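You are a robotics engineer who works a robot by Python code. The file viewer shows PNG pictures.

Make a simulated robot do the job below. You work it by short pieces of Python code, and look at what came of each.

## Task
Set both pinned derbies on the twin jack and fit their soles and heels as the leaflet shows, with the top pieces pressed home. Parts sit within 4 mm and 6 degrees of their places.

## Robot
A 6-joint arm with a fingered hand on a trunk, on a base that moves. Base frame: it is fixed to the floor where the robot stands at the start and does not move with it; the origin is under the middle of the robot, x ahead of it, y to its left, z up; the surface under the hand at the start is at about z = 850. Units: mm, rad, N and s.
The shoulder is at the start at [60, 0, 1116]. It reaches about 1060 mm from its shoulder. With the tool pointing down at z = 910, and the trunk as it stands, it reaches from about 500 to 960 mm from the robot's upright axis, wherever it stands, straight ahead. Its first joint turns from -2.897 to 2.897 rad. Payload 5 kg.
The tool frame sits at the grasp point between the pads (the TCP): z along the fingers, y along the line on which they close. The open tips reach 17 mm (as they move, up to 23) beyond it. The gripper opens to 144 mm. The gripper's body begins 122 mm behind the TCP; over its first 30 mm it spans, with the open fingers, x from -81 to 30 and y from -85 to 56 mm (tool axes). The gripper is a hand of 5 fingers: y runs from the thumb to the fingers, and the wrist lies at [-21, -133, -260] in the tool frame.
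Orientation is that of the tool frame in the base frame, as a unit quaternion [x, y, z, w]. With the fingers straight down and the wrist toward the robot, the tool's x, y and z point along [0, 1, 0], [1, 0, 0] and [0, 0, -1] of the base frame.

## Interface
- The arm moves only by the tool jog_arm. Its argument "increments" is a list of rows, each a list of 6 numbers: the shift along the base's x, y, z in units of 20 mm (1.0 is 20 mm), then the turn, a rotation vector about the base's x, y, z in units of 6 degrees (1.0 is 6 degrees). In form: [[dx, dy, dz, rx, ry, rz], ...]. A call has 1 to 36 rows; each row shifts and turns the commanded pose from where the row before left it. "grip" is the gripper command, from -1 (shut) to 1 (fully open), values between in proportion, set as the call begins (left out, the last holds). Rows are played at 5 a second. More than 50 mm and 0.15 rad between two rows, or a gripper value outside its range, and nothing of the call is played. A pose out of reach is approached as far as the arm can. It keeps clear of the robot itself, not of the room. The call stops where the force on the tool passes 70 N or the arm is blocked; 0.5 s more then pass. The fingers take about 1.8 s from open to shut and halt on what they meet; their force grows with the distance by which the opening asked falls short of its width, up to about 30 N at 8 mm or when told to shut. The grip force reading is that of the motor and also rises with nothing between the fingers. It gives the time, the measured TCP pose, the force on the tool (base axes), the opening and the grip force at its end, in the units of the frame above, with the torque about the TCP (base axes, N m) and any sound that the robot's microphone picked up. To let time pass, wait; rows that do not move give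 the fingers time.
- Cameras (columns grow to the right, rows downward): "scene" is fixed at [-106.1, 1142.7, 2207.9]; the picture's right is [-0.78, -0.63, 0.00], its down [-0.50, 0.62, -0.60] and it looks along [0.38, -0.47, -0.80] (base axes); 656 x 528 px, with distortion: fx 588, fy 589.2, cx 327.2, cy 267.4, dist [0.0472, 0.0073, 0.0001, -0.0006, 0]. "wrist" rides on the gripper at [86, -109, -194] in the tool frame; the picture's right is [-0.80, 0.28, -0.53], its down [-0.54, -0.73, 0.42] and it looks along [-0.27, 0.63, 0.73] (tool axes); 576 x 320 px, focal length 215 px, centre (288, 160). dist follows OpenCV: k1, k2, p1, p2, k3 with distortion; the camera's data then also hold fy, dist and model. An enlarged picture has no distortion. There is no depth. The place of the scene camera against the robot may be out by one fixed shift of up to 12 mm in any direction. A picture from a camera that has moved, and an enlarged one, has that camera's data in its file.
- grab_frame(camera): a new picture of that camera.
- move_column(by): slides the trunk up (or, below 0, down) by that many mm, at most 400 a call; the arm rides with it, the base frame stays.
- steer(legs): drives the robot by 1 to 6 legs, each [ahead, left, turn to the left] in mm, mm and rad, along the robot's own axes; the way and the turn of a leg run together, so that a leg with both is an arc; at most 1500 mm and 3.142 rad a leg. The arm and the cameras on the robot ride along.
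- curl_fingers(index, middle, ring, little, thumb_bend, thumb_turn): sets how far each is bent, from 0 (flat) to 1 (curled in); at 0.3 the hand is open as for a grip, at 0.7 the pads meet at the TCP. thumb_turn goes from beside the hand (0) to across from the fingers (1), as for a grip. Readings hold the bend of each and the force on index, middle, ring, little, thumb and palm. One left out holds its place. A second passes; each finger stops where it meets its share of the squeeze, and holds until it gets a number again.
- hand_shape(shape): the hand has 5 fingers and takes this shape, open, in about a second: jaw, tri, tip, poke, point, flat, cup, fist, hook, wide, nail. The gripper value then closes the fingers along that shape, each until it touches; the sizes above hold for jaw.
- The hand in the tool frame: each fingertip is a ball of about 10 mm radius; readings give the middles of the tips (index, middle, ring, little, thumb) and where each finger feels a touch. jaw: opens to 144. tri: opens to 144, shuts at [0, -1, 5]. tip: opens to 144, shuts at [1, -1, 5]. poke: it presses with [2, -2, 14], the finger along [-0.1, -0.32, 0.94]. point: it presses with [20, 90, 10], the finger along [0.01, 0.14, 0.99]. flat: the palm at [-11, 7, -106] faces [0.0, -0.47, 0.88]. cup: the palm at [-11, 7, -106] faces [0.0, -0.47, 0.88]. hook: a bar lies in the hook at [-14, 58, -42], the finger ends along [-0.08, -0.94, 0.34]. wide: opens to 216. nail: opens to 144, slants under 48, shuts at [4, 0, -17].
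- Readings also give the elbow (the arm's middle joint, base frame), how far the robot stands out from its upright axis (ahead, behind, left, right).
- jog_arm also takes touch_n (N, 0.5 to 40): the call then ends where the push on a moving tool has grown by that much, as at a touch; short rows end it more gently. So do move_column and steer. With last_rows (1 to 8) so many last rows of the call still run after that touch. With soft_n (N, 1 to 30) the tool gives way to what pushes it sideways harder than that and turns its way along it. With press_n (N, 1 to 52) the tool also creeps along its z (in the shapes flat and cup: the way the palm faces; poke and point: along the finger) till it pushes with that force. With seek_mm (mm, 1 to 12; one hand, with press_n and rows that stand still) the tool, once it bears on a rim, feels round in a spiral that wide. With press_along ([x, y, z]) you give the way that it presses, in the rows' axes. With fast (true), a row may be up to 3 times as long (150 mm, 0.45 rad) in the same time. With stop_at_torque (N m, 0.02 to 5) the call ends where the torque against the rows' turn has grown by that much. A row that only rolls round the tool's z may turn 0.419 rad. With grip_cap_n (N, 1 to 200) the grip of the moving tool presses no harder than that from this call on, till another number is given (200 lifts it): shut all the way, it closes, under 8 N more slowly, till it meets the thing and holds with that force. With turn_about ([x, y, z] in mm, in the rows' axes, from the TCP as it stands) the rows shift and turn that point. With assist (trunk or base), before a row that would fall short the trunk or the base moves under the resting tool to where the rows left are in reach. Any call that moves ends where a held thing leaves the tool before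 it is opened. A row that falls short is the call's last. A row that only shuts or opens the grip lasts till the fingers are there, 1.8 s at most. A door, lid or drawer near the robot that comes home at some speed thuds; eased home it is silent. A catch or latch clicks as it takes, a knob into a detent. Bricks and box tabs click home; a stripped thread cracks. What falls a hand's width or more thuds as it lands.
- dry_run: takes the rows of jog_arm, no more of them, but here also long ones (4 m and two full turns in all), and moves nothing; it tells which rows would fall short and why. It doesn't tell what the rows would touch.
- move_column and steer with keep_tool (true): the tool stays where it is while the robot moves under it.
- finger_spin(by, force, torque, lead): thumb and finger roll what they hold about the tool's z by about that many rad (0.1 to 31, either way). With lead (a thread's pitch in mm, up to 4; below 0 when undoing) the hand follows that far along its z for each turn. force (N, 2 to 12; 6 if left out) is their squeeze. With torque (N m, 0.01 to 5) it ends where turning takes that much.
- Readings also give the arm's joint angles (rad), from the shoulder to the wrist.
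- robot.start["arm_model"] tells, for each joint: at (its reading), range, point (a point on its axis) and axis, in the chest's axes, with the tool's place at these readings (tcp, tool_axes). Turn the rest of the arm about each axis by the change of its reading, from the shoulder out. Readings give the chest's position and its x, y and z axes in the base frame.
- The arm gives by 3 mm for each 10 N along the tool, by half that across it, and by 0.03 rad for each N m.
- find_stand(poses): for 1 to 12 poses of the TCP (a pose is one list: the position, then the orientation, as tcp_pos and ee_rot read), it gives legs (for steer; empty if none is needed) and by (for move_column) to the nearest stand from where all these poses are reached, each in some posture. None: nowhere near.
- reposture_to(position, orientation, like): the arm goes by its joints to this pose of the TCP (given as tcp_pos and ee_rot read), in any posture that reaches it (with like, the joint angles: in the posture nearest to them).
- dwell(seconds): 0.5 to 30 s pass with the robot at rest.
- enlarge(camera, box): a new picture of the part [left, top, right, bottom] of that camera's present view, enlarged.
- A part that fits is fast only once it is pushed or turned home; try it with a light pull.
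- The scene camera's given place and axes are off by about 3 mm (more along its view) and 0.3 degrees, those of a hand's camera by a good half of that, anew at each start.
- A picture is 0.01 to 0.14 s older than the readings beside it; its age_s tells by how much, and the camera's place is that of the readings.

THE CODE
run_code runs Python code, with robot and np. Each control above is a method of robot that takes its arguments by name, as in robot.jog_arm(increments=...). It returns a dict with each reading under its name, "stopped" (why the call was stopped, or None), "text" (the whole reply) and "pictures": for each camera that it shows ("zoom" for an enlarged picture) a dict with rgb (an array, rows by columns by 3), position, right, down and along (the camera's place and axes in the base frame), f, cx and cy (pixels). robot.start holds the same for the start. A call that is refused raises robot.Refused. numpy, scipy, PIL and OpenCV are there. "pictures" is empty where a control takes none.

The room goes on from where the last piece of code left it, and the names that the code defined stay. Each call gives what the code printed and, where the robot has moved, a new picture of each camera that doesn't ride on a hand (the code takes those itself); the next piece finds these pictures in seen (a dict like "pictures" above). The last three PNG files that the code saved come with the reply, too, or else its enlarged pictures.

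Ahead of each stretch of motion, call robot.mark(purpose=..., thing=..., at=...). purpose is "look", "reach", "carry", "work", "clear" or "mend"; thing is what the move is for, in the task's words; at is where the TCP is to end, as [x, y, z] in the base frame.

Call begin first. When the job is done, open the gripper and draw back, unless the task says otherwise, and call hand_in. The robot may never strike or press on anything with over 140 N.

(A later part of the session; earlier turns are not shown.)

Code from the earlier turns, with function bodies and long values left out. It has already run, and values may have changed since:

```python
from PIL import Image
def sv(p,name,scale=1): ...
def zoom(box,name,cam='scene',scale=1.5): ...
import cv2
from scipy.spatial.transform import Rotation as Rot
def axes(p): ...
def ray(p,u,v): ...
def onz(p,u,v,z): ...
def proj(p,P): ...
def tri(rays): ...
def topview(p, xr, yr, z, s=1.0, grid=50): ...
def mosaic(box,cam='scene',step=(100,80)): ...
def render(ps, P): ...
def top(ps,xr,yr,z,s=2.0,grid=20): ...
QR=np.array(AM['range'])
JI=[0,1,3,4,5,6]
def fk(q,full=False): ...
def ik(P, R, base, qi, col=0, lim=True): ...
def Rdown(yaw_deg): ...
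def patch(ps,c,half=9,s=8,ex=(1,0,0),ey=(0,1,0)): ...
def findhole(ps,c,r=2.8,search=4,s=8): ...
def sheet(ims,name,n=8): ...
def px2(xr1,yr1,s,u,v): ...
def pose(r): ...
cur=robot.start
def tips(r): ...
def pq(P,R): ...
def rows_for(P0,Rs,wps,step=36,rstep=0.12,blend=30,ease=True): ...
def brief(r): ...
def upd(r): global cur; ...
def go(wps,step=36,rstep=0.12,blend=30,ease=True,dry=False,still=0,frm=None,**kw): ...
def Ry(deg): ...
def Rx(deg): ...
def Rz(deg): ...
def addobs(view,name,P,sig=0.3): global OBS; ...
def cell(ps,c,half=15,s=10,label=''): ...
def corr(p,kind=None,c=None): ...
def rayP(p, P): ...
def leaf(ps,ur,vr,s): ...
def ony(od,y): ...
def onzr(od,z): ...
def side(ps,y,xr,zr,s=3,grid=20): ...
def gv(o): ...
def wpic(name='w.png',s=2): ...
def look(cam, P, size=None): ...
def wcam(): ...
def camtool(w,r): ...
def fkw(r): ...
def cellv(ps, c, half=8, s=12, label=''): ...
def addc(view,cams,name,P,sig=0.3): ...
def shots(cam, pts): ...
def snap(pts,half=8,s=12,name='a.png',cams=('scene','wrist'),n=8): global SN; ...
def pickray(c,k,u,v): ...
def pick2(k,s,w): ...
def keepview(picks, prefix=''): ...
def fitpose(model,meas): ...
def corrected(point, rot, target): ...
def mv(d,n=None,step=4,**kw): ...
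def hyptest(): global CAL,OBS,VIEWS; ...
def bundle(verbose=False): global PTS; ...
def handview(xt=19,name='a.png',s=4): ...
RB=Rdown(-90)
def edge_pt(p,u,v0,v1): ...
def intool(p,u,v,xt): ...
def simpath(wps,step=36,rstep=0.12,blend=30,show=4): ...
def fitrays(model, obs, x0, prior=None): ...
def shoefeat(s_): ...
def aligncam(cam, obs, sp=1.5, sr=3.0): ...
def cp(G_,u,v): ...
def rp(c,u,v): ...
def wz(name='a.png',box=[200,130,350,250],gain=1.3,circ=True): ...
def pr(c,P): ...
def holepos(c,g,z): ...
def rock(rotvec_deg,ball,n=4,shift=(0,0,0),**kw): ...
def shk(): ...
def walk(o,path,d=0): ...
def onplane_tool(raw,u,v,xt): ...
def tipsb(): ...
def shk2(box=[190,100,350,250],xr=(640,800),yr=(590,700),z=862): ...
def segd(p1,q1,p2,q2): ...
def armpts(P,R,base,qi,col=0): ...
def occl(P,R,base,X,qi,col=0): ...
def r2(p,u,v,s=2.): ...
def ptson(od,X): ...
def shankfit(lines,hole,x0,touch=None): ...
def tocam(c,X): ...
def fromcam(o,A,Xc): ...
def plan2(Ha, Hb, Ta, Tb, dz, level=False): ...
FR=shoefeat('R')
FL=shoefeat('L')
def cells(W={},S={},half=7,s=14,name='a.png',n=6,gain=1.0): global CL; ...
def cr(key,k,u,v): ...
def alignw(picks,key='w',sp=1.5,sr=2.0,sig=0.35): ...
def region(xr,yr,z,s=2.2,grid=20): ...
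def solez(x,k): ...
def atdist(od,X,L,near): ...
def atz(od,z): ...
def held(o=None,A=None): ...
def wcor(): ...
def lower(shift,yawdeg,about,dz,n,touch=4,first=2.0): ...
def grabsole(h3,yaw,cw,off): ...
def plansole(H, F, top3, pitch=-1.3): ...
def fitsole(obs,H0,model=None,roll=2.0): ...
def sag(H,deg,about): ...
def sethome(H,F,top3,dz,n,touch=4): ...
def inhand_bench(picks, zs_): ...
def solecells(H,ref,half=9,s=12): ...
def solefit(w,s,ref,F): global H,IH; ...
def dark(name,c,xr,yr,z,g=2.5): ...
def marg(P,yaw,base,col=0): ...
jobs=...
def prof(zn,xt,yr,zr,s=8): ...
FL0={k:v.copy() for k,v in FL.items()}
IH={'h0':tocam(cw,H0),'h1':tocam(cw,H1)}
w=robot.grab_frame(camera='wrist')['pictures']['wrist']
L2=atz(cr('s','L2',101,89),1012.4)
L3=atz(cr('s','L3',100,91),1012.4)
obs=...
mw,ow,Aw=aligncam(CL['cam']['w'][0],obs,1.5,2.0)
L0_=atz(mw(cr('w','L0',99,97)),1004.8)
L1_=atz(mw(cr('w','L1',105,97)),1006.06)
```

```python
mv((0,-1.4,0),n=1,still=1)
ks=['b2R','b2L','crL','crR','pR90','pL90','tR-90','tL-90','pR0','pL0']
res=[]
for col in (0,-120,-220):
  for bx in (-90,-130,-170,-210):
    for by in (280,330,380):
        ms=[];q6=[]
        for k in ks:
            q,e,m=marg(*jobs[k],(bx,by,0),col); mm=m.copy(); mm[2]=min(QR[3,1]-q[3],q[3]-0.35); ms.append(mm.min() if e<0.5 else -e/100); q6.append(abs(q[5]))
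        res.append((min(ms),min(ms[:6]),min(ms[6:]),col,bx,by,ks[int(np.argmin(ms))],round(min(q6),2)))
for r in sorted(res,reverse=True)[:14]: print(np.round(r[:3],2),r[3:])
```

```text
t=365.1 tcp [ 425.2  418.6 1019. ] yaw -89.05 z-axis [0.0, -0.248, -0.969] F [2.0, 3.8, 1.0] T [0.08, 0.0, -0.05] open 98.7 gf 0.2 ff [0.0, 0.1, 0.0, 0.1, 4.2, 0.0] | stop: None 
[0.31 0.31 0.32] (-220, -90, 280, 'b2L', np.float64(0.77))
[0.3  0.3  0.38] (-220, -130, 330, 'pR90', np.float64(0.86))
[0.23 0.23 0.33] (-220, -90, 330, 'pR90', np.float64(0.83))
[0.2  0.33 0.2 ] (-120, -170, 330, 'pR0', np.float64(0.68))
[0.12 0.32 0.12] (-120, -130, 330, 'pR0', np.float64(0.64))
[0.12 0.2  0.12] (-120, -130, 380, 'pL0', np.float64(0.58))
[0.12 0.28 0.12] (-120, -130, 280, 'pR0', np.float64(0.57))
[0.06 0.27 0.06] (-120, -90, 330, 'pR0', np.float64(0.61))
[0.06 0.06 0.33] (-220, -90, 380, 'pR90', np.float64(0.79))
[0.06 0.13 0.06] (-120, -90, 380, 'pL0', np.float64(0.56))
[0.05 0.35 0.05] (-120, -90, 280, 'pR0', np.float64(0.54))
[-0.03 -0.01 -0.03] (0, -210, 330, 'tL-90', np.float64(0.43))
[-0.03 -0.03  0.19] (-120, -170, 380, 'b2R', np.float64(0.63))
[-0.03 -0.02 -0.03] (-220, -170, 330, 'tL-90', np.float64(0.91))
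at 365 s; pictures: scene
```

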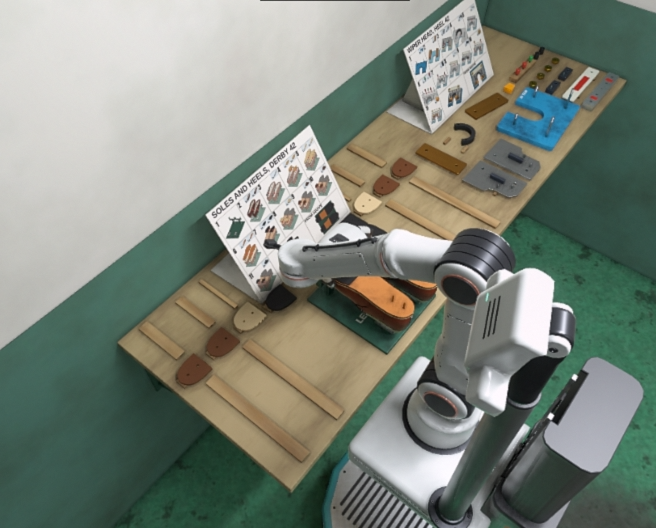

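```python
robot.mark(purpose='clear',thing='left derby',at=[450,440,1070])
P,R=pose(cur)
mv((0,9,0.5),n=4)
P,R=pose(cur)
go([(P+[0,8,14],R),((450,445,1072),RB)],step=20,rstep=0.08,blend=8)
cells(S={'L0':FL0['t0'],'L1':FL0['t1'],'L2':FL0['t2'],'L3':FL0['t3'],'R2':FR['t2'],'R3':FR['t3']},W={'L0':FL0['t0'],'L1':FL0['t1'],'L2':FL0['t2'],'L3':FL0['t3'],'R0':FR['t0'],'R1':FR['t1']},n=6,gain=0.8)
def armpts(q,base,col):
    T,pts=fk(q,True); Rb=Rot.from_euler('z',base[2]).as_matrix(); c=np.array([base[0],base[1],1116+col])+Rb@np.array([1.7,-1,0]); return pts@Rb.T+c
for col,bx,by in ((-170,-130,320),(-200,-120,315),(-170,-150,330)):
    print(col,bx,by)
    for k in ks:
        q,e,m=marg(*jobs[k],(bx,by,0),col); A_=armpts(q,(bx,by,0),col)
        seg=np.concatenate([np.linspace(A_[i],A_[i+1],12) for i in (1,2,3)])
        box=np.clip(seg,[205,260,850],[525,480,1025]); cl=np.linalg.norm(seg-box,axis=1).min()
        print('  ',k,np.round(q[JI],2),'e%.0f m%.2f'%(e,m.min()),'axis clearance %.0f'%cl)
```

```text
t=366.4 tcp [ 425.1  424.6 1018.7] yaw -89.05 z-axis [0.0, -0.248, -0.969] F [-0.3, 0.4, 1.2] T [-0.01, -0.02, 0.01] open 98.0 gf 0.1 ff [0.0, 0.0, 0.0, 0.0, 0.6, 0.1] | stop: None 
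t=367.7 tcp [ 449.   447.3 1071.8] yaw -90.00 z-axis [0.0, 0.0, -1.0] F [0.6, -0.4, 0.5] T [-0.01, -0.01, 0.0] open 97.0 gf 0.1 ff [0.1, 0.1, 0.0, 0.1, 0.0, 0.0] | stop: None 
-170 -130 320
   b2R [ 0.71  0.8   0.96  0.21  1.09 -1.22] e0 m0.93 axis clearance 162
   b2L [-0.74  0.89  0.8  -0.83  1.18  0.6 ] e0 m0.77 axis clearance 122
   crL [-0.49  0.48  1.46 -0.68  0.78  0.59] e0 m1.10 axis clearance 155
   crR [ 0.44  0.44  1.52  0.26  0.73 -0.93] e0 m1.04 axis clearance 201
   pR90 [ 0.38 -0.17  1.94 -0.07  2.   -2.66] e0 m0.35 axis clearance 251
   pL90 [ 0.07 -0.25  2.01  0.1   1.76 -2.28] e0 m0.56 axis clearance 235
   tR-90 [-0.03  0.55  1.36 -1.13  1.57  1.34] e0 m1.20 axis clearance 106
   tL-90 [-0.52  0.86  0.85 -1.33  2.19  1.31] e0 m0.67 axis clearance 107
   pR0 [ 0.16 -0.76  2.32 -0.18  1.1  -0.5 ] e0 m0.25 axis clearance 260
   pL0 [-0.43 -0.7   2.29 -0.62  1.14  0.21] e0 m0.27 axis clearance 260
-200 -120 315
   b2R [ 0.71  0.74  0.98  0.19  1.13 -1.21] e0 m0.94 axis clearance 151
   b2L [-0.76  0.87  0.76 -0.84  1.25  0.55] e0 m0.73 axis clearance 100
   crL [-0.51  0.44  1.45 -0.68  0.84  0.55] e0 m1.12 axis clearance 152
   crR [ 0.44  0.39  1.53  0.22  0.79 -0.91] e0 m1.04 axis clearance 189
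   pR90 [ 0.38 -0.21  1.9  -0.12  2.09 -2.66] e0 m0.34 axis clearance 250
   pL90 [ 0.05 -0.28  1.97  0.07  1.83 -2.26] e0 m0.60 axis clearance 235
   tR-90 [-0.03  0.5   1.36 -1.15  1.63  1.29] e0 m1.20 axis clearance 106
   tL-90 [-0.53  0.83  0.83 -1.38  2.27  1.24] e0 m0.59 axis clearance 88
   pR0 [ 0.15 -0.78  2.26 -0.23  1.2  -0.5 ] e0 m0.31 axis clearance 260
   pL0 [-0.47 -0.71  2.23 -0.66  1.25  0.2 ] e0 m0.34 axis clearance 260
-170 -150 330
   b2R [ 0.7   0.89  0.79  0.17  1.16 -1.19] e0 m0.76 axis clearance 158
   b2L [-0.71  0.93  0.72 -0.81  1.2   0.54] e0 m0.69 axis clearance 121
   crL [-0.46  0.52  1.41 -0.65  0.78  0.53] e0 m1.16 axis clearance 155
   crR [ 0.44  0.51  1.43  0.24  0.77 -0.91] e0 m1.14 axis clearance 204
   pR90 [ 0.39 -0.11  1.88 -0.07  2.01 -2.66] e0 m0.34 axis clearance 251
   pL90 [ 0.09 -0.19  1.96  0.1   1.77 -2.31] e0 m0.61 axis clearance 235
   tR-90 [-0.01  0.61  1.27 -1.14  1.59  1.29] e0 m1.23 axis clearance 106
   tL-90 [-0.49  0.93  0.74 -1.37  2.23  1.23] e0 m0.63 axis clearance 99
   pR0 [ 0.19 -0.69  2.29 -0.14  1.07 -0.53] e0 m0.28 axis clearance 260
   pL0 [-0.35 -0.65  2.27 -0.55  1.09  0.15] e0 m0.30 axis clearance 260
at 368 s; pictures: scene, a.png
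```

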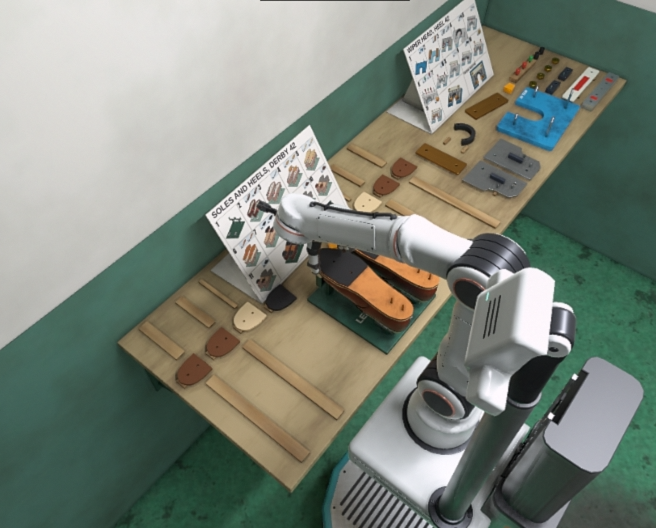

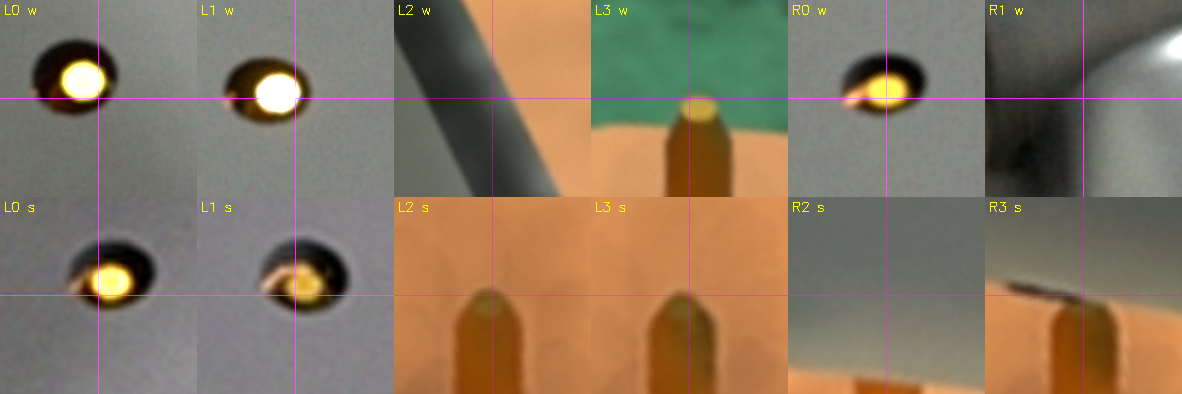

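```python
for k,uv in {'L0':(110,85),'L1':(106,88),'L2':(94,107),'L3':(91,110)}.items():
    kk='t'+k[1]; FL[kk]=atz(cr('s',k,*uv),FL0[kk][2]); print(k,FL[kk])
robot.mark(purpose='reach',thing='cream lift for the right shoe',at=[589,92,868])
b=cur['robot x, y, heading']
upd(robot.steer(legs=[[-140-b[0],325-b[1],-b[2]]])); print(cur['robot x, y, heading'])
P,R=pose(cur)
zs=corr(look('scene',P+[-30,0,90],1.2))
def prof2(zn,xt,yr,zr,s=4,gain=1.3):
    ys=np.arange(yr[0],yr[1],1/s); zs_=np.arange(zr[0],zr[1],1/s)
    Z,Y=np.meshgrid(zs_,ys,indexing='ij')
    G=np.stack([np.full(Z.shape,xt),Y,Z],-1)@R.T+P
    im=np.clip(render([zn],G)*gain,0,255).astype(np.uint8).copy()
    for y in range(int(yr[0]),int(yr[1]),20):
        c=int((y-yr[0])*s); cv2.line(im,(c,0),(c,im.shape[0]),(0,255,255),1); cv2.putText(im,str(y),(c+2,12),0,0.4,(255,255,0),1)
    for z in range(int(zr[0]),int(zr[1]),20):
        c=int((z-zr[0])*s); cv2.line(im,(0,c),(im.shape[1],c),(0,255,255),1); cv2.putText(im,str(z),(2,c-2),0,0.4,(255,255,0),1)
    return im
sv(zs,'s.png',1.4); ZB=(zs,P.copy(),R.copy())
Image.fromarray(prof2(zs,-72.,(-120,120),(-200,20))).save('t.png')
```

```text
L0 [ 459.78  425.36 1004.81]
L1 [ 403.57  426.07 1006.06]
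L2 [ 277.34  427.75 1012.41]
L3 [ 244.31  428.05 1012.44]
t=369.8 tcp [ 340.4  196.5 1070.3] yaw -89.89 z-axis [0.002, -0.004, -1.0] F [0.1, 0.9, -1.0] T [-0.04, 0.0, -0.03] open 97.0 gf 0.1 ff [0.0, 0.0, 0.0, 0.0, 0.1, 0.0] | stop: None 
[-137.1, 322.1, 0.005]
at 370 s; pictures: scene, s.png, t.png
```

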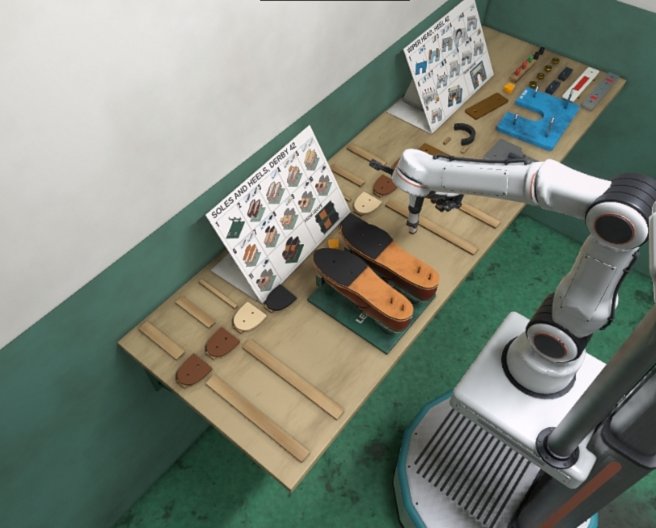

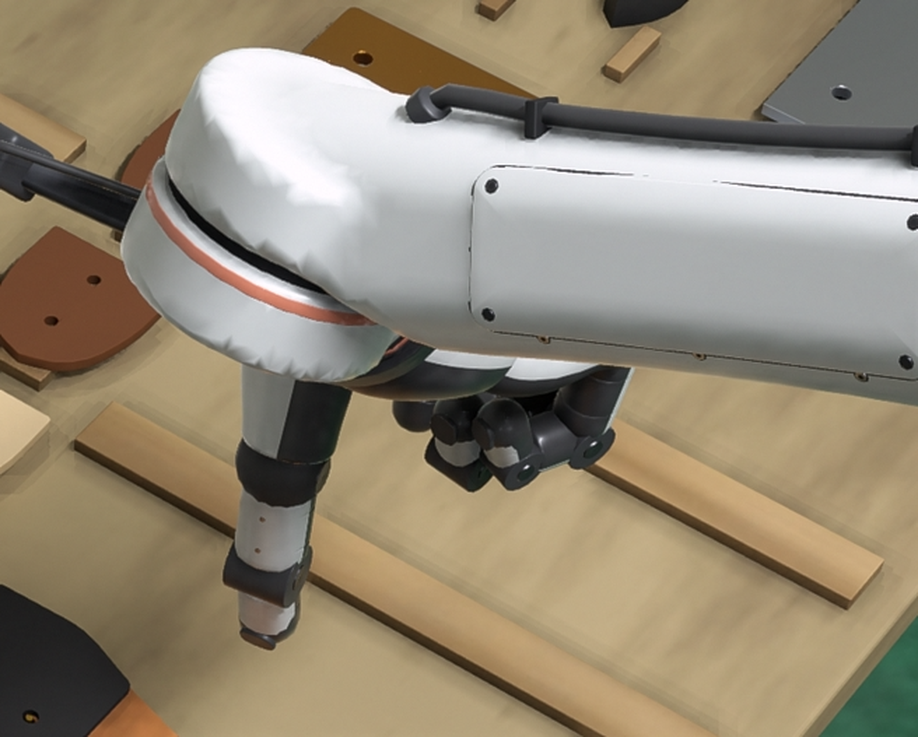

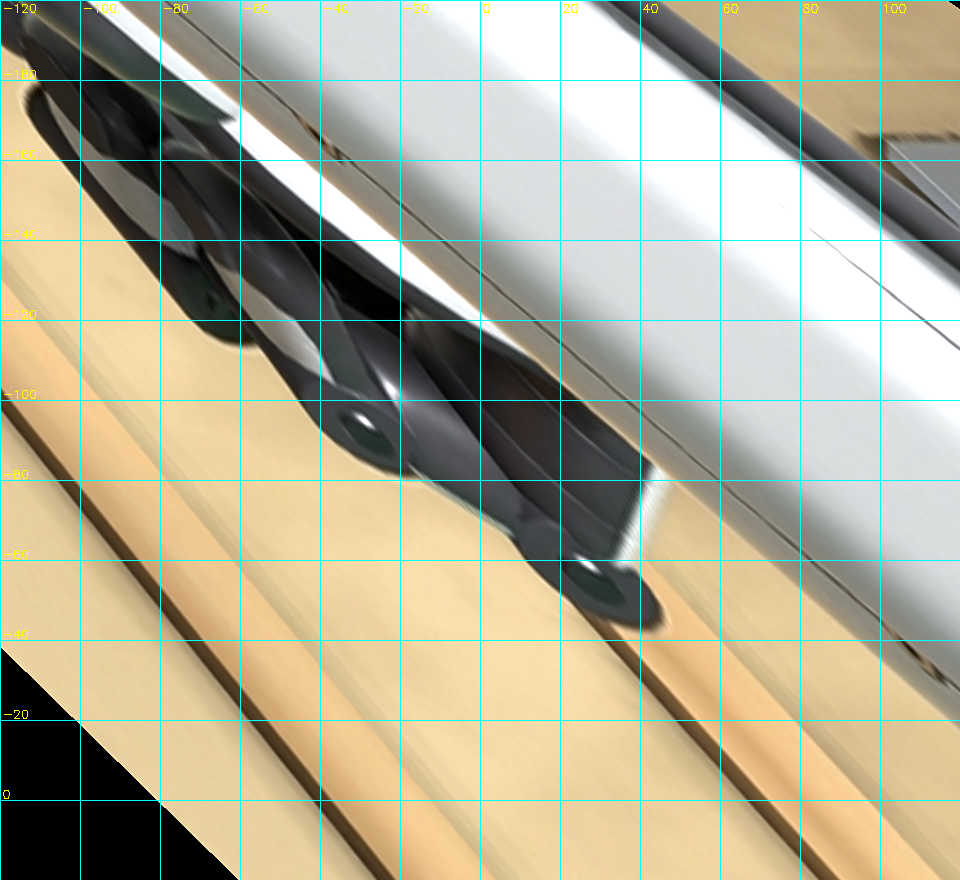

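```python
R0g=Ry(0.6)@Rdown(0)
print(R0g.round(3))
go([((589,93,1066),R0g)],step=38,rstep=0.14,grip=gv(90))
upd(robot.move_column(by=-172)); tipsb(); print(cur['joint angles'],cur['chest position'],cur['stands out'])
def wtop(xr,yr,z,name='u.png',box=[160,100,380,320],gain=1.3,s=5.0):
    zn=robot.enlarge(camera='wrist',box=box)['pictures']['zoom']; P,R=pose(cur)
    Image.fromarray(np.clip(top(corr(zn),xr,yr,z,s=s,grid=10)*gain,0,255).astype(np.uint8)).save(name)
    Pc=zn['position']-R@np.array([86.3,-108.4,-193.6]); print('tcp by camera',Pc); return Pc
Pc=wtop((530,660),(40,170),864.5)
c,Pc=wz('a.png',[200,110,360,300],gain=1.2)
```

```text
[[ 0.    1.   -0.01]
 [ 1.    0.    0.  ]
 [ 0.   -0.01 -1.  ]]
t=373.6 tcp [ 587.1   92.6 1066. ] yaw 0.24 z-axis [-0.01, 0.001, -1.0] F [-0.8, -0.5, -0.7] T [0.0, -0.01, 0.0] open 91.1 gf 0.0 ff [0.0, 0.0, 0.1, 0.1, 0.1, 0.0] | stop: None 
t=376.2 tcp [586.9  93.2 895.2] yaw 0.24 z-axis [-0.01, 0.001, -1.0] F [-0.7, -0.3, -1.4] T [-0.01, -0.02, 0.03] open 91.1 gf 0.0 ff [0.1, 0.0, 0.1, 0.1, 0.0, 0.0] | stop: None 
bend [0.45, 0.45, 0.95, 0.96, 0.45, 0.99] tips [[641.8, 105.2, 888.5], [641.4, 80.4, 888.6], [530.8, 93.4, 892.0]] touch []
[0.445, 0.454, 0.0, 1.426, 0.183, 0.833, -0.894] [-138.7, 323.1, 944.3] [827.0, 319.0, 319.0, 323.0]
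tcp by camera [587.64  93.73 895.41]
tcp by camera [587.64  93.73 895.41]
at 376 s; pictures: scene, u.png, a.png
```

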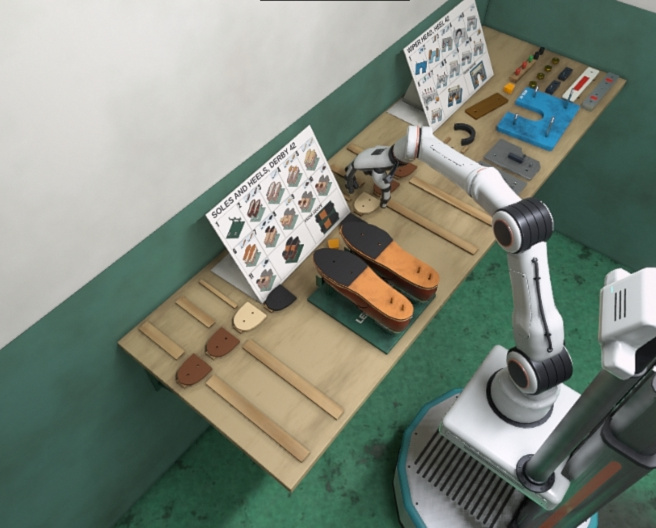

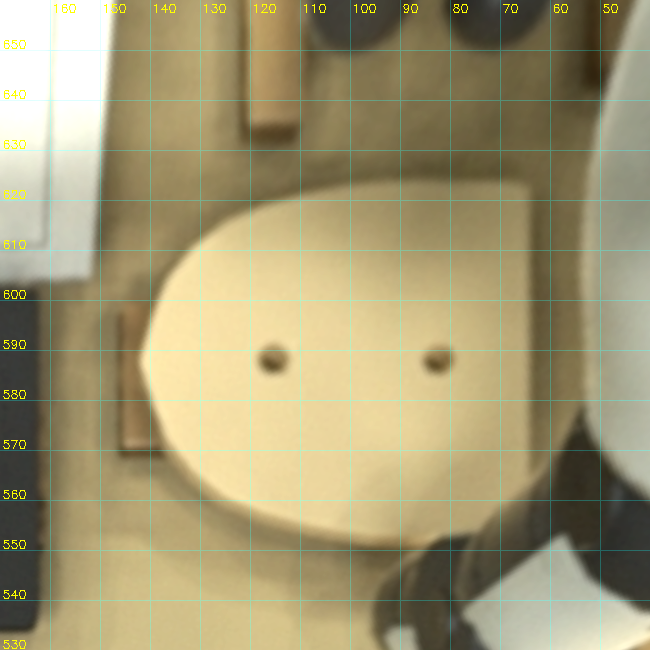

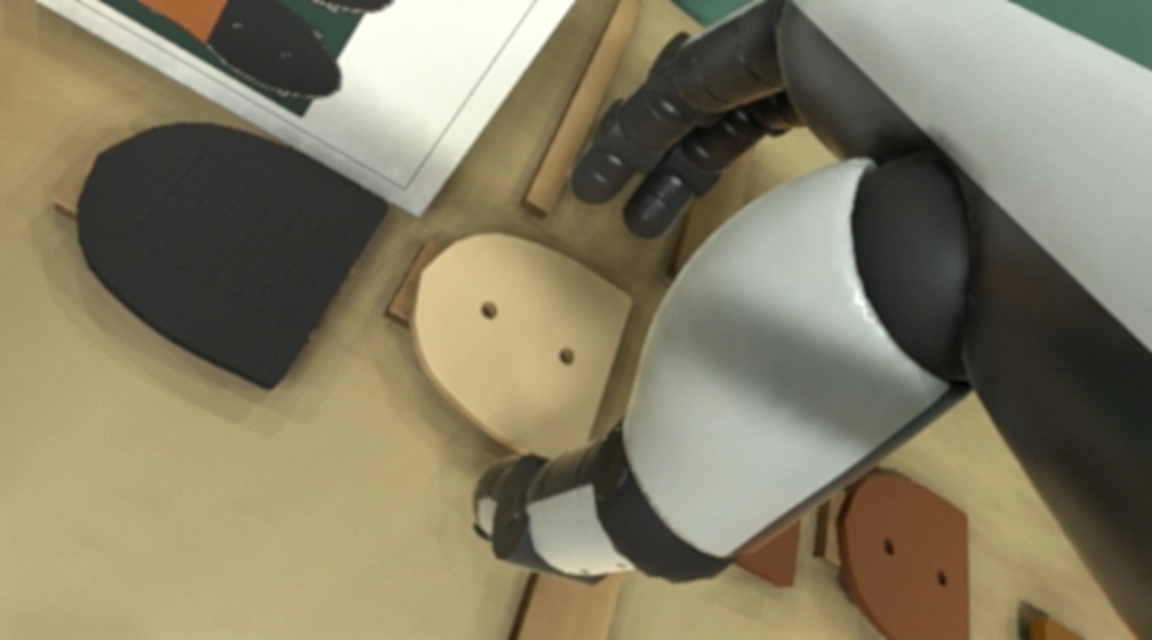

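```python
def descend(d,rotdeg=(0,0,0),touch=4,split=0.45,n2=3):
    d=np.array(d,float); r=np.array(rotdeg,float)/6
    rows=[[d[0]/40,d[1]/40,d[2]*split/40,*(r/2)]]*2+[[0,0,d[2]*(1-split)/n2/20,0,0,0]]*n2
    return upd(robot.jog_arm(increments=[[float(x) for x in r_] for r_ in rows],touch_n=touch))
descend((0.6,-8.4,-27),(0,-1.5,-0.2)); tipsb()
Pc=wtop((530,660),(40,170),864.5)
```

```text
t=377.8 tcp [587.5  84.  868.3] yaw -0.32 z-axis [0.014, -0.0, -1.0] F [0.0, -0.9, 1.6] T [0.02, 0.14, 0.01] open 91.1 gf 0.0 ff [0.0, 0.0, 0.1, 0.1, 2.2, 0.0] | stop: None 
bend [0.45, 0.45, 0.95, 0.96, 0.45, 0.99] tips [[642.6, 95.5, 862.9], [642.0, 70.7, 863.1], [531.5, 84.7, 863.7]] touch [('t', [525.6, 90.3, 850.6], [5.9, -62.2, 16.8])]
tcp by camera [586.04  84.98 868.35]
at 378 s; pictures: scene, u.png
```

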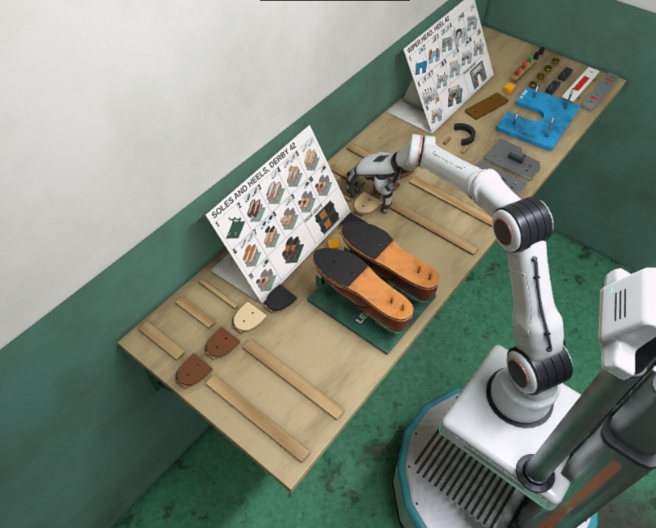

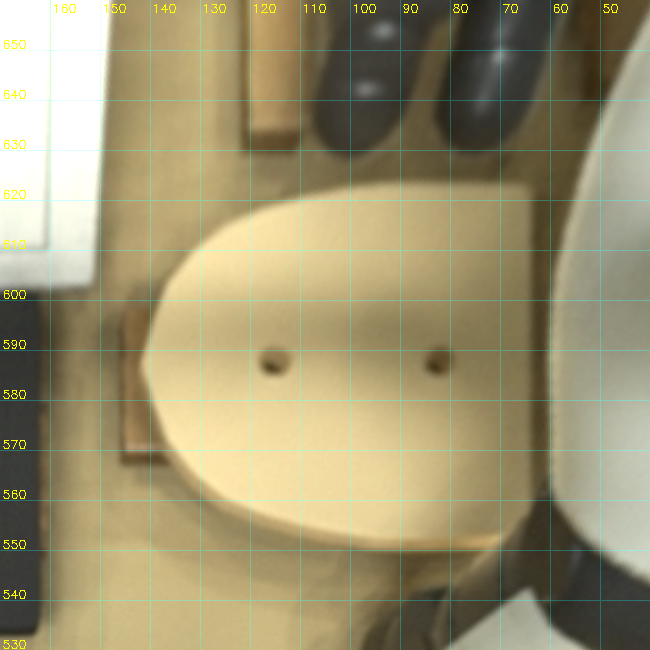

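```python
upd(robot.jog_arm(increments=[[1/20,0.5/20,0.3/20,0,0,0]]+[[0]*6]*3,grip=gv(48),grip_cap_n=15)); tipsb()
cells(W={'h3':(587.6,115.2,864.5),'h2':(587.6,82.2,864.5)},S={'h3':(589,114.7,864.5),'h2':(589,81.7,864.5)},gain=0.8)
c,Pc=wz('w.png',[200,110,360,300],gain=1.2)
```

```text
t=379.1 tcp [588.7  85.7 868. ] yaw -0.32 z-axis [0.011, -0.0, -1.0] F [-0.4, 0.4, 3.6] T [0.04, 0.15, -0.02] open 63.8 gf 14.8 ff [5.9, 6.2, 0.0, 0.1, 15.1, 0.0] | stop: None 
bend [0.54, 0.54, 0.97, 0.98, 0.52, 1.0] tips [[628.3, 97.1, 862.6], [627.5, 73.3, 863.5], [541.7, 85.3, 864.0]] touch [('i', [621.3, 95.9, 863.6], [10.4, 32.5, 4.8]), ('m', [620.6, 74.1, 863.5], [-11.4, 31.9, 4.9]), ('t', [547.8, 86.6, 860.9], [0.7, -41.0, 6.6])]
tcp by camera [588.59  86.58 866.94]
at 379 s; pictures: scene, a.png, w.png
```

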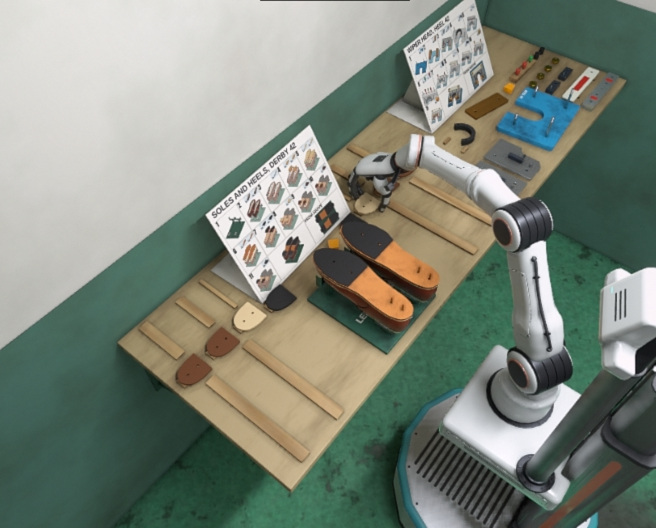

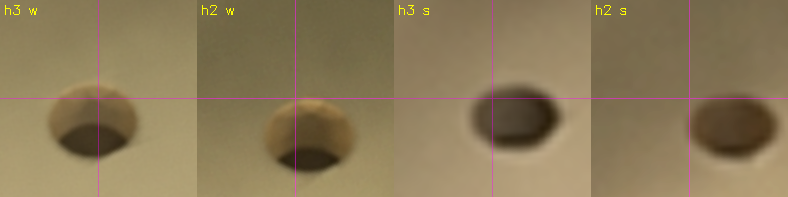

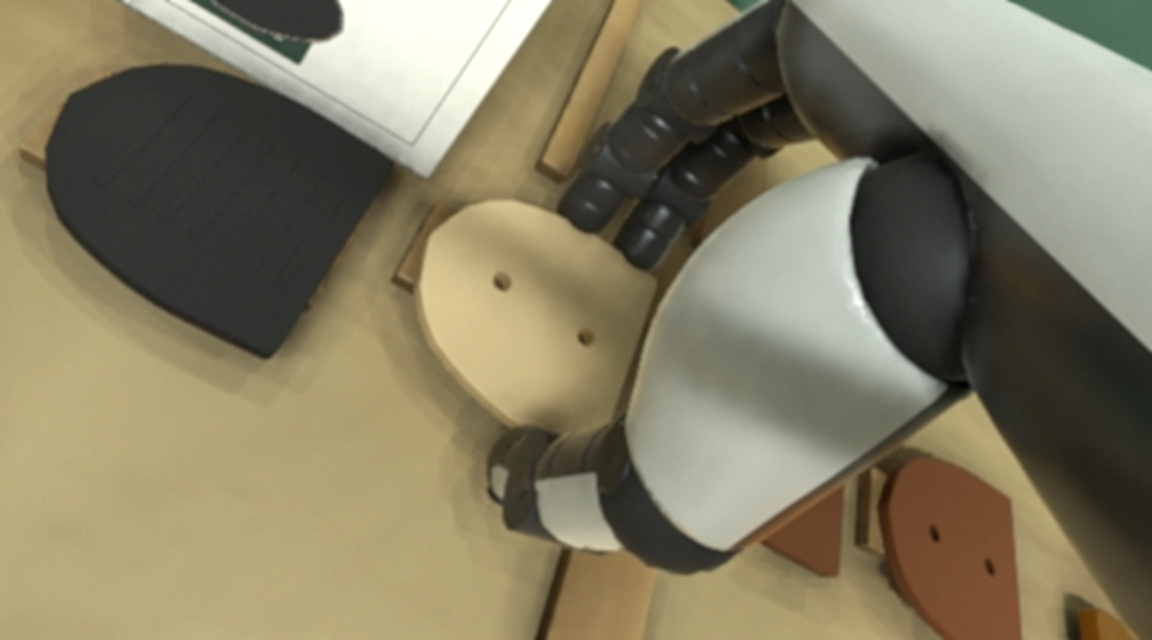

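```python
def grabbed(w3,w2,s3=None,s2=None,z=864.5):
    global IH
    cw=CL['cam']['w'][0]; r3=cr('w','h3',*w3); r2=cr('w','h2',*w2)
    if s3: print('tri',tri([r3,cr('s','h3',*s3)]))
    if s2: print('tri',tri([r2,cr('s','h2',*s2)]))
    H3,H2=atz(r3,z),atz(r2,z); print(H3,H2,np.linalg.norm(H3-H2))
    IH={'h3':tocam(cw,H3),'h2':tocam(cw,H2)}; return H3,H2
H3,H2=grabbed((94,120),(113,136),(122,117),(142,126),z=864.0)
P,R=pose(cur)
Pt,Rt=plan2(H2,H3,FR['t2'],FR['t3'],10.5); print(Pt,np.degrees(np.arctan2(Rt[1,1],Rt[0,1])))
def yawR(R,deg): return Rot.from_rotvec([0,0,deg],degrees=True).as_matrix()@R
wps=[(P+[0,0,40],R),((470,130,1000),yawR(R,25)),((350,240,1062),yawR(R,65)),(Pt+[6,-6,28],Rt),(Pt,Rt)]
simpath(wps,step=34,rstep=0.13,show=2)
go(wps,step=34,rstep=0.13,dry=True)
```

```text
tri (array([585.38, 116.75, 866.26]), [0.23, 0.23])
tri (array([583.13,  84.67, 867.31]), [0.26, 0.26])
[586.36 116.16 864.  ] [584.63  83.26 864.  ] 32.94782225102414
[ 273.94  311.08 1027.38] 93.09496073354062
0 [588.7   85.7  884.82] [ 0.45  0.45  0.    1.47  0.24  0.77 -0.92] 0.0
2 [555.28  98.17 933.9 ] [ 0.48  0.34  0.    1.5   0.25  0.93 -1.1 ] 0.0
4 [504.28 117.21 973.43] [ 0.53  0.23  0.    1.55  0.27  1.13 -1.38] 0.0
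6 [ 455.63  143.64 1007.2 ] [ 0.56  0.14  0.    1.59  0.24  1.35 -1.64] 0.0
8 [ 411.3   183.81 1030.33] [ 0.55  0.06  0.    1.62  0.18  1.59 -1.91] 0.0
10 [ 367.16  224.28 1052.95] [ 0.52 -0.    0.    1.63  0.08  1.82 -2.16] 0.0
12 [ 327.72  260.7  1059.89] [ 0.47 -0.05  0.    1.67 -0.03  2.02 -2.42] 0.0
14 [ 291.81  294.08 1055.32] [ 0.4  -0.09  0.    1.72 -0.14  2.17 -2.67] 0.0
16 [ 273.94  311.08 1027.38] [ 0.37 -0.13  0.    1.83 -0.13  2.12 -2.71] 0.0
max joint step 0.1507018881472818
17 every row is in reach
fingertips at the last pose, as now bent (base frame): [[260.0, 349.0, 1022.0], [284.0, 350.0, 1023.0], [310.0, 301.0, 1110.0], [326.0, 301.0, 1118.0], [278.0, 263.0, 1022.0]]
at 379 s; pictures: scene
```

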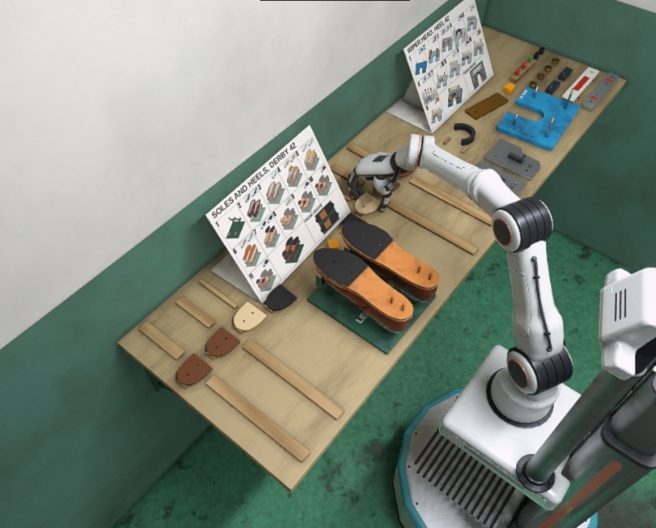

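```python
robot.mark(purpose='carry',thing='cream lift for the right shoe',at=[float(x) for x in (Pt-[0,0,30]).round(1)])
go(wps,step=34,rstep=0.13,still=2); tipsb()
def hovercells(F,Fo):
    h=held(); print(h)
    cells(W={'h3':h['h3'],'h2':h['h2'],'t1':F['t1'],'o3':Fo['t3'],'o2':Fo['t2'],'o1':Fo['t1']},S={'h3':h['h3'],'h2':h['h2'],'t3':F['t3'],'t2':F['t2'],'o3':Fo['t3'],'o2':Fo['t2']},gain=0.8)
    w=robot.grab_frame(camera='wrist')['pictures']['wrist']; sv(w,'w.png',2)
    sv(look('scene',F['t2'],1.0),'s.png',1.2)
hovercells(FR,FL)
```

```text
t=383.9 tcp [ 274.4  309.8 1028. ] yaw 93.44 z-axis [-0.0, 0.012, -1.0] F [0.0, -1.0, 0.0] T [-0.01, -0.01, -0.01] open 62.9 gf 15.3 ff [7.3, 7.6, 0.0, 0.0, 14.9, 0.0] | stop: None 
bend [0.54, 0.54, 1.0, 1.0, 0.53, 1.0] tips [[259.4, 348.0, 1022.7], [284.3, 349.3, 1023.6], [277.9, 263.0, 1023.9]] touch [('i', [261.2, 340.8, 1021.7], [11.3, 31.7, 6.7]), ('m', [284.8, 342.7, 1023.0], [-12.4, 32.2, 5.4]), ('t', [276.2, 271.4, 1023.7], [0.5, -38.5, 3.8])]
{'h3': array([ 246.31,  308.06, 1025.76]), 'h2': array([ 279.26,  308.42, 1025.7 ])}
at 384 s; pictures: scene, a.png, w.png, s.png
```

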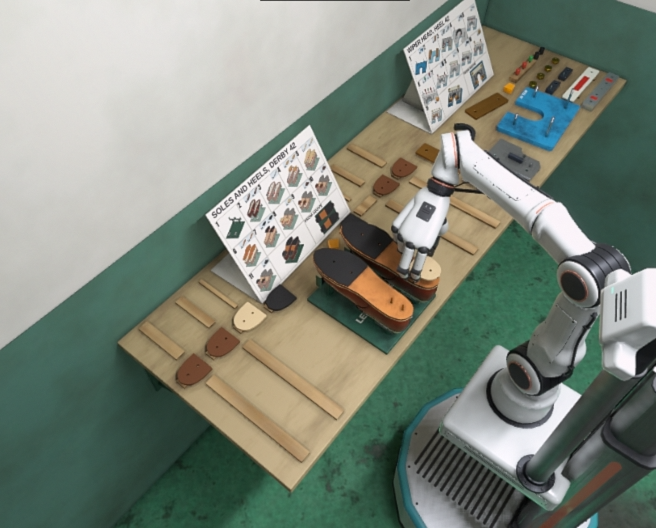

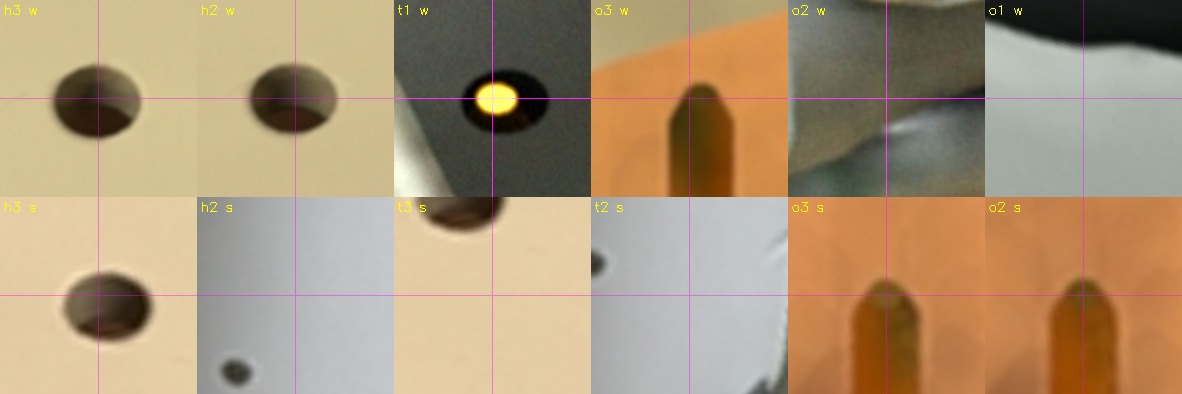

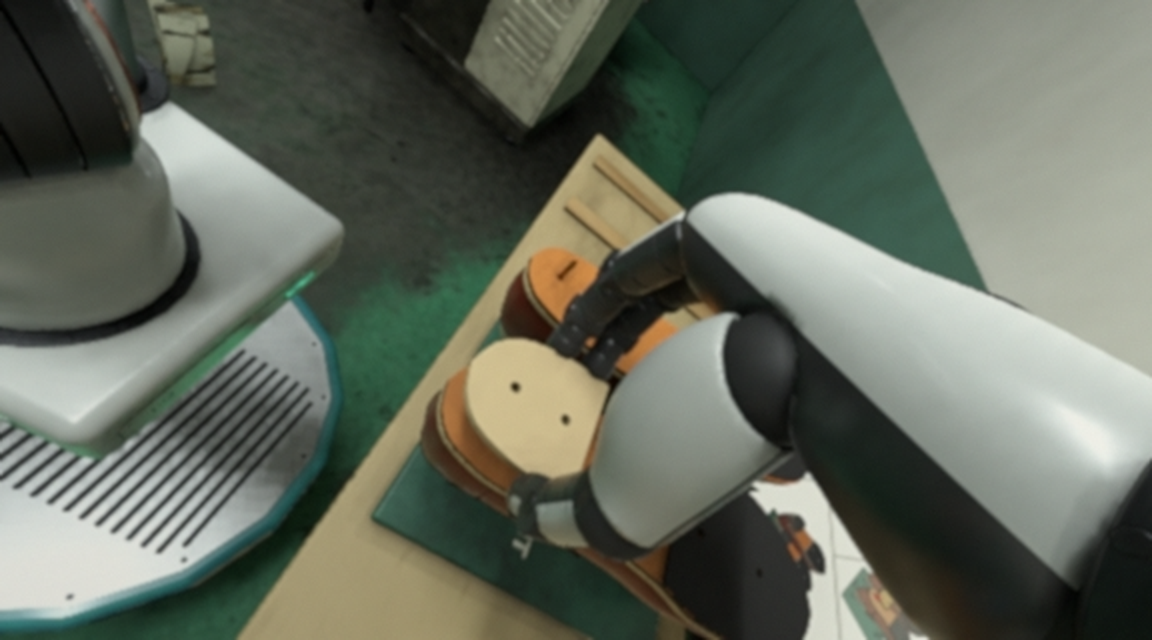

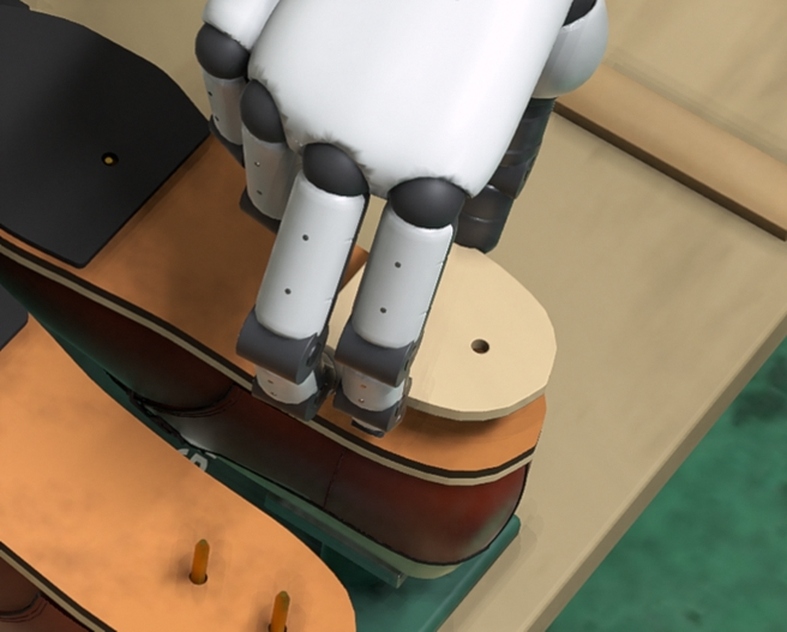

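```python
def solve(al,w3,w2,s3,F):
    mw,ow,Aw=alignw(al)
    r3=mw(cr('w','h3',*w3)); r2=mw(cr('w','h2',*w2)); h=held(ow,Aw); print('inhand',h)
    if s3 is not None:
        X3,e=tri([r3,cr('s','h3',*s3)]); print('tri',X3,e)
    else: X3=atz(r3,h['h3'][2])
    X2=atz(r2,X3[2]+h['h2'][2]-h['h3'][2]); X3w=atz(r3,X3[2])
    X2=X2+(X3-X3w)
    a=np.degrees(np.arctan2(*(F['t2']-F['t3'])[[1,0]])-np.arctan2(*(X2-X3)[[1,0]]))
    mid=(X2+X3)/2; d=(F['t2']+F['t3'])/2-mid
    print('h3',X3,'h2',X2,'len',np.linalg.norm(X2-X3),'need shift',d,'yaw',a); return mid,d,a
mid,d,a=solve({'t1':(102,98),'o3':(110,92)},(97,101),(96,98),(108,110),FR)
```

```text
align [-0.64 -0.17  0.17 -0.62 -0.66  1.24] res [0.23 0.25]
inhand {'h3': array([ 245.66,  307.82, 1025.89]), 'h2': array([ 278.6 ,  308.22, 1025.85])}
tri [ 245.61  308.15 1024.91] [0.12, 0.12]
h3 [ 245.61  308.15 1024.91] h2 [ 278.77  308.85 1024.87] len 33.16852000462418 need shift [ -2.05  -1.45 -12.01] yaw -0.8008167958711275
at 384 s; pictures: none, as the robot has not moved
```

```python
lower((d[0]-0.1,d[1]+0.05),-0.7,mid,30.5,6,touch=4,first=3.0); tipsb()
def seatcells(F,Fo,dz):
    h=held(); print(h)
    cells(W={'h3':h['h3'],'h2':h['h2'],'t3':F['t3'],'t2':F['t2']},S={'h3':h['h3'],'t3':F['t3']},gain=0.8)
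    sv(look('scene',F['t2'],0.8),'s.png',1.2)
    wz('w.png',[220,150,340,260],gain=1.2)
seatcells(FR,FL,0)
```

```text
t=386.1 tcp [271.9 308.6 999.7] yaw 92.86 z-axis [-0.004, 0.012, -1.0] F [0.0, 0.7, -0.4] T [0.08, -0.03, 0.01] open 61.7 gf 14.7 ff [7.4, 8.2, 0.0, 0.1, 14.4, 0.0] | stop: stopped in row 7: the force on the tool changed by as much as was asked; the commanded pose now lies on the row's line, as far along as the tool got 
bend [0.54, 0.54, 1.0, 1.0, 0.52, 1.0] tips [[257.2, 347.0, 994.4], [282.5, 347.6, 994.0], [273.6, 260.8, 995.4]] touch [('i', [259.6, 340.0, 994.8], [10.7, 31.9, 5.3]), ('m', [282.4, 341.4, 993.9], [-12.1, 32.2, 6.1]), ('t', [274.3, 270.2, 996.2], [-0.5, -38.5, 3.0])]
{'h3': array([244.28, 305.94, 998.74]), 'h2': array([277.22, 306.01, 998.68])}
tcp by camera [ 273.25  309.37 1001.21]
at 386 s; pictures: scene, a.png, s.png, w.png
```

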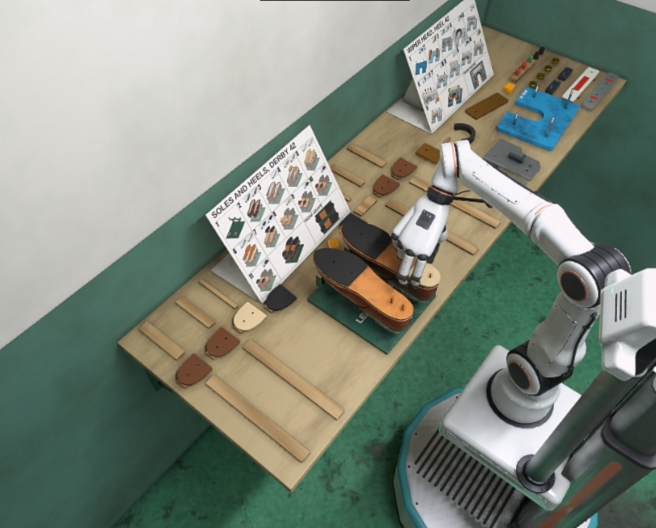

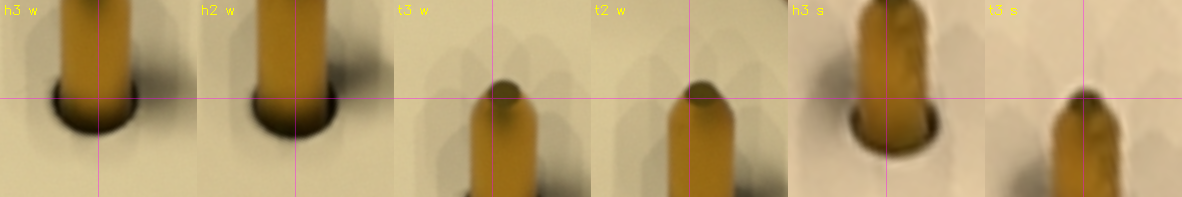

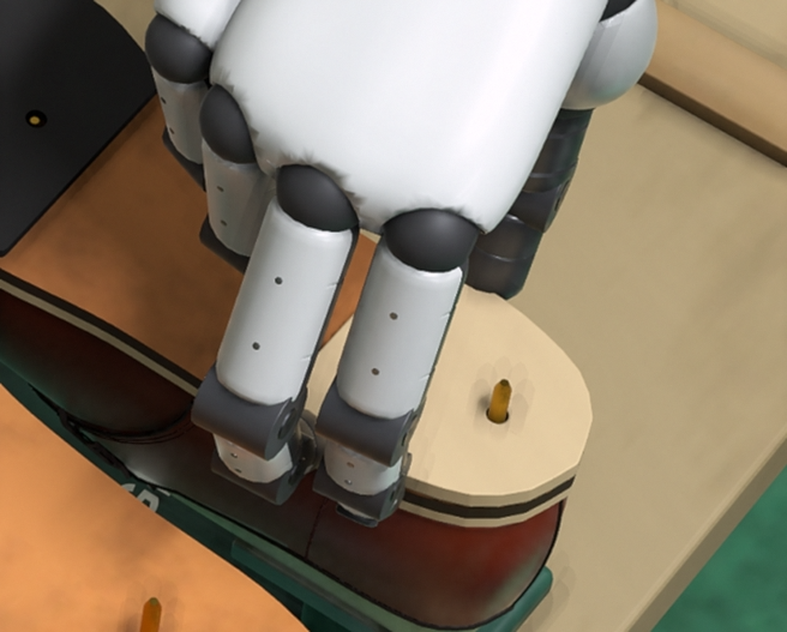

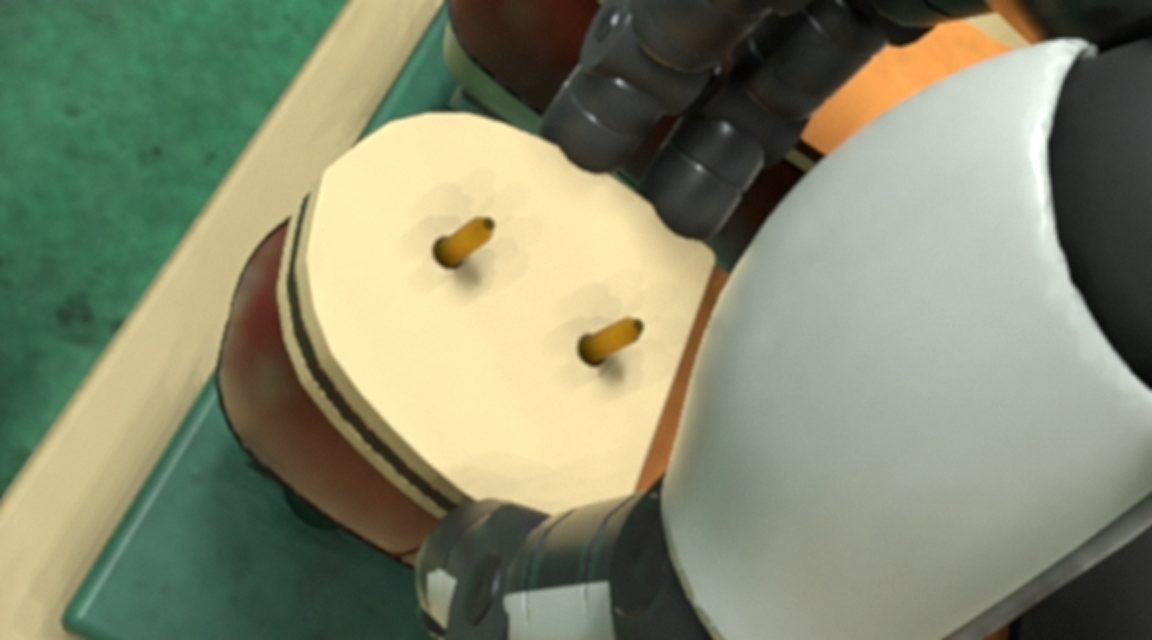

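```python
P,R=pose(cur)
robot.mark(purpose='clear',thing='cream lift on the right shoe',at=[272,309,1045])
upd(robot.jog_arm(increments=[[0]*6],grip=gv(85)))
seatL=corr(look('scene',FR['t2'],0.8)); sv(seatL,'s.png',1.2)
R0g=Ry(-0.5)@Rdown(0)
wps=[(P+[0,0,48],R),((335,400,1068),Rdown(72)),((470,585,1040),Rdown(22)),((568,626,965),R0g),((581,626,902),R0g)]
simpath(wps,step=36,rstep=0.13,show=3)
robot.mark(purpose='reach',thing='cream lift for the left shoe',at=[579,625,868])
go(wps,step=36,rstep=0.13,still=1); tipsb()
Pc=wtop((530,670),(550,690),864.5,box=[180,90,400,300])
c,Pc=wz('w.png',[200,60,440,300],gain=1.2)
sv(look('scene',(610,590,920),1.2),'s.png',1.3)
```

```text
t=387.6 tcp [271.9 308.4 999.8] yaw 92.86 z-axis [-0.004, 0.01, -1.0] F [-0.4, -0.4, 0.2] T [0.0, 0.01, 0.01] open 85.9 gf 0.1 ff [0.1, 0.0, 0.1, 0.0, 0.1, 0.0] | stop: None 
0 [ 271.9   308.47 1017.35] [ 0.38 -0.13  0.    1.85 -0.12  2.1  -2.71] 0.0
3 [ 313.8   369.3  1061.18] [ 0.23 -0.16  0.    1.77  0.04  1.89 -2.22] 0.0
6 [ 372.65  451.59 1060.19] [-0.01 -0.15  0.    1.77  0.17  1.42 -1.52] 0.0
9 [ 431.49  532.22 1047.99] [-0.27 -0.06  0.    1.71 -0.01  1.05 -0.75] 0.0
12 [ 497.42  596.47 1019.02] [-0.45  0.14  0.    1.55 -0.4   0.95 -0.01] 0.0
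15 [568.26 624.8  952.04] [-0.5   0.4   0.    1.38 -0.67  0.96  0.45] 0.0
17 [581. 626. 902.] [-0.49  0.45  0.    1.42 -0.68  0.85  0.53] 0.0
max joint step 0.27876053669935175
t=392.4 tcp [582.7 626.7 901.4] yaw -0.16 z-axis [0.014, -0.006, -1.0] F [0.0, 0.3, 0.0] T [0.0, 0.0, -0.06] open 86.0 gf 0.1 ff [0.0, 0.1, 0.0, 0.0, 0.0, 0.0] | stop: None 
bend [0.46, 0.46, 0.95, 0.96, 0.46, 0.99] tips [[635.9, 639.4, 896.0], [634.9, 613.5, 896.5], [529.0, 627.2, 897.1]] touch []
tcp by camera [581.88 626.3  902.04]
tcp by camera [581.88 626.3  902.04]
at 392 s; pictures: scene, u.png, w.png, s.png
```

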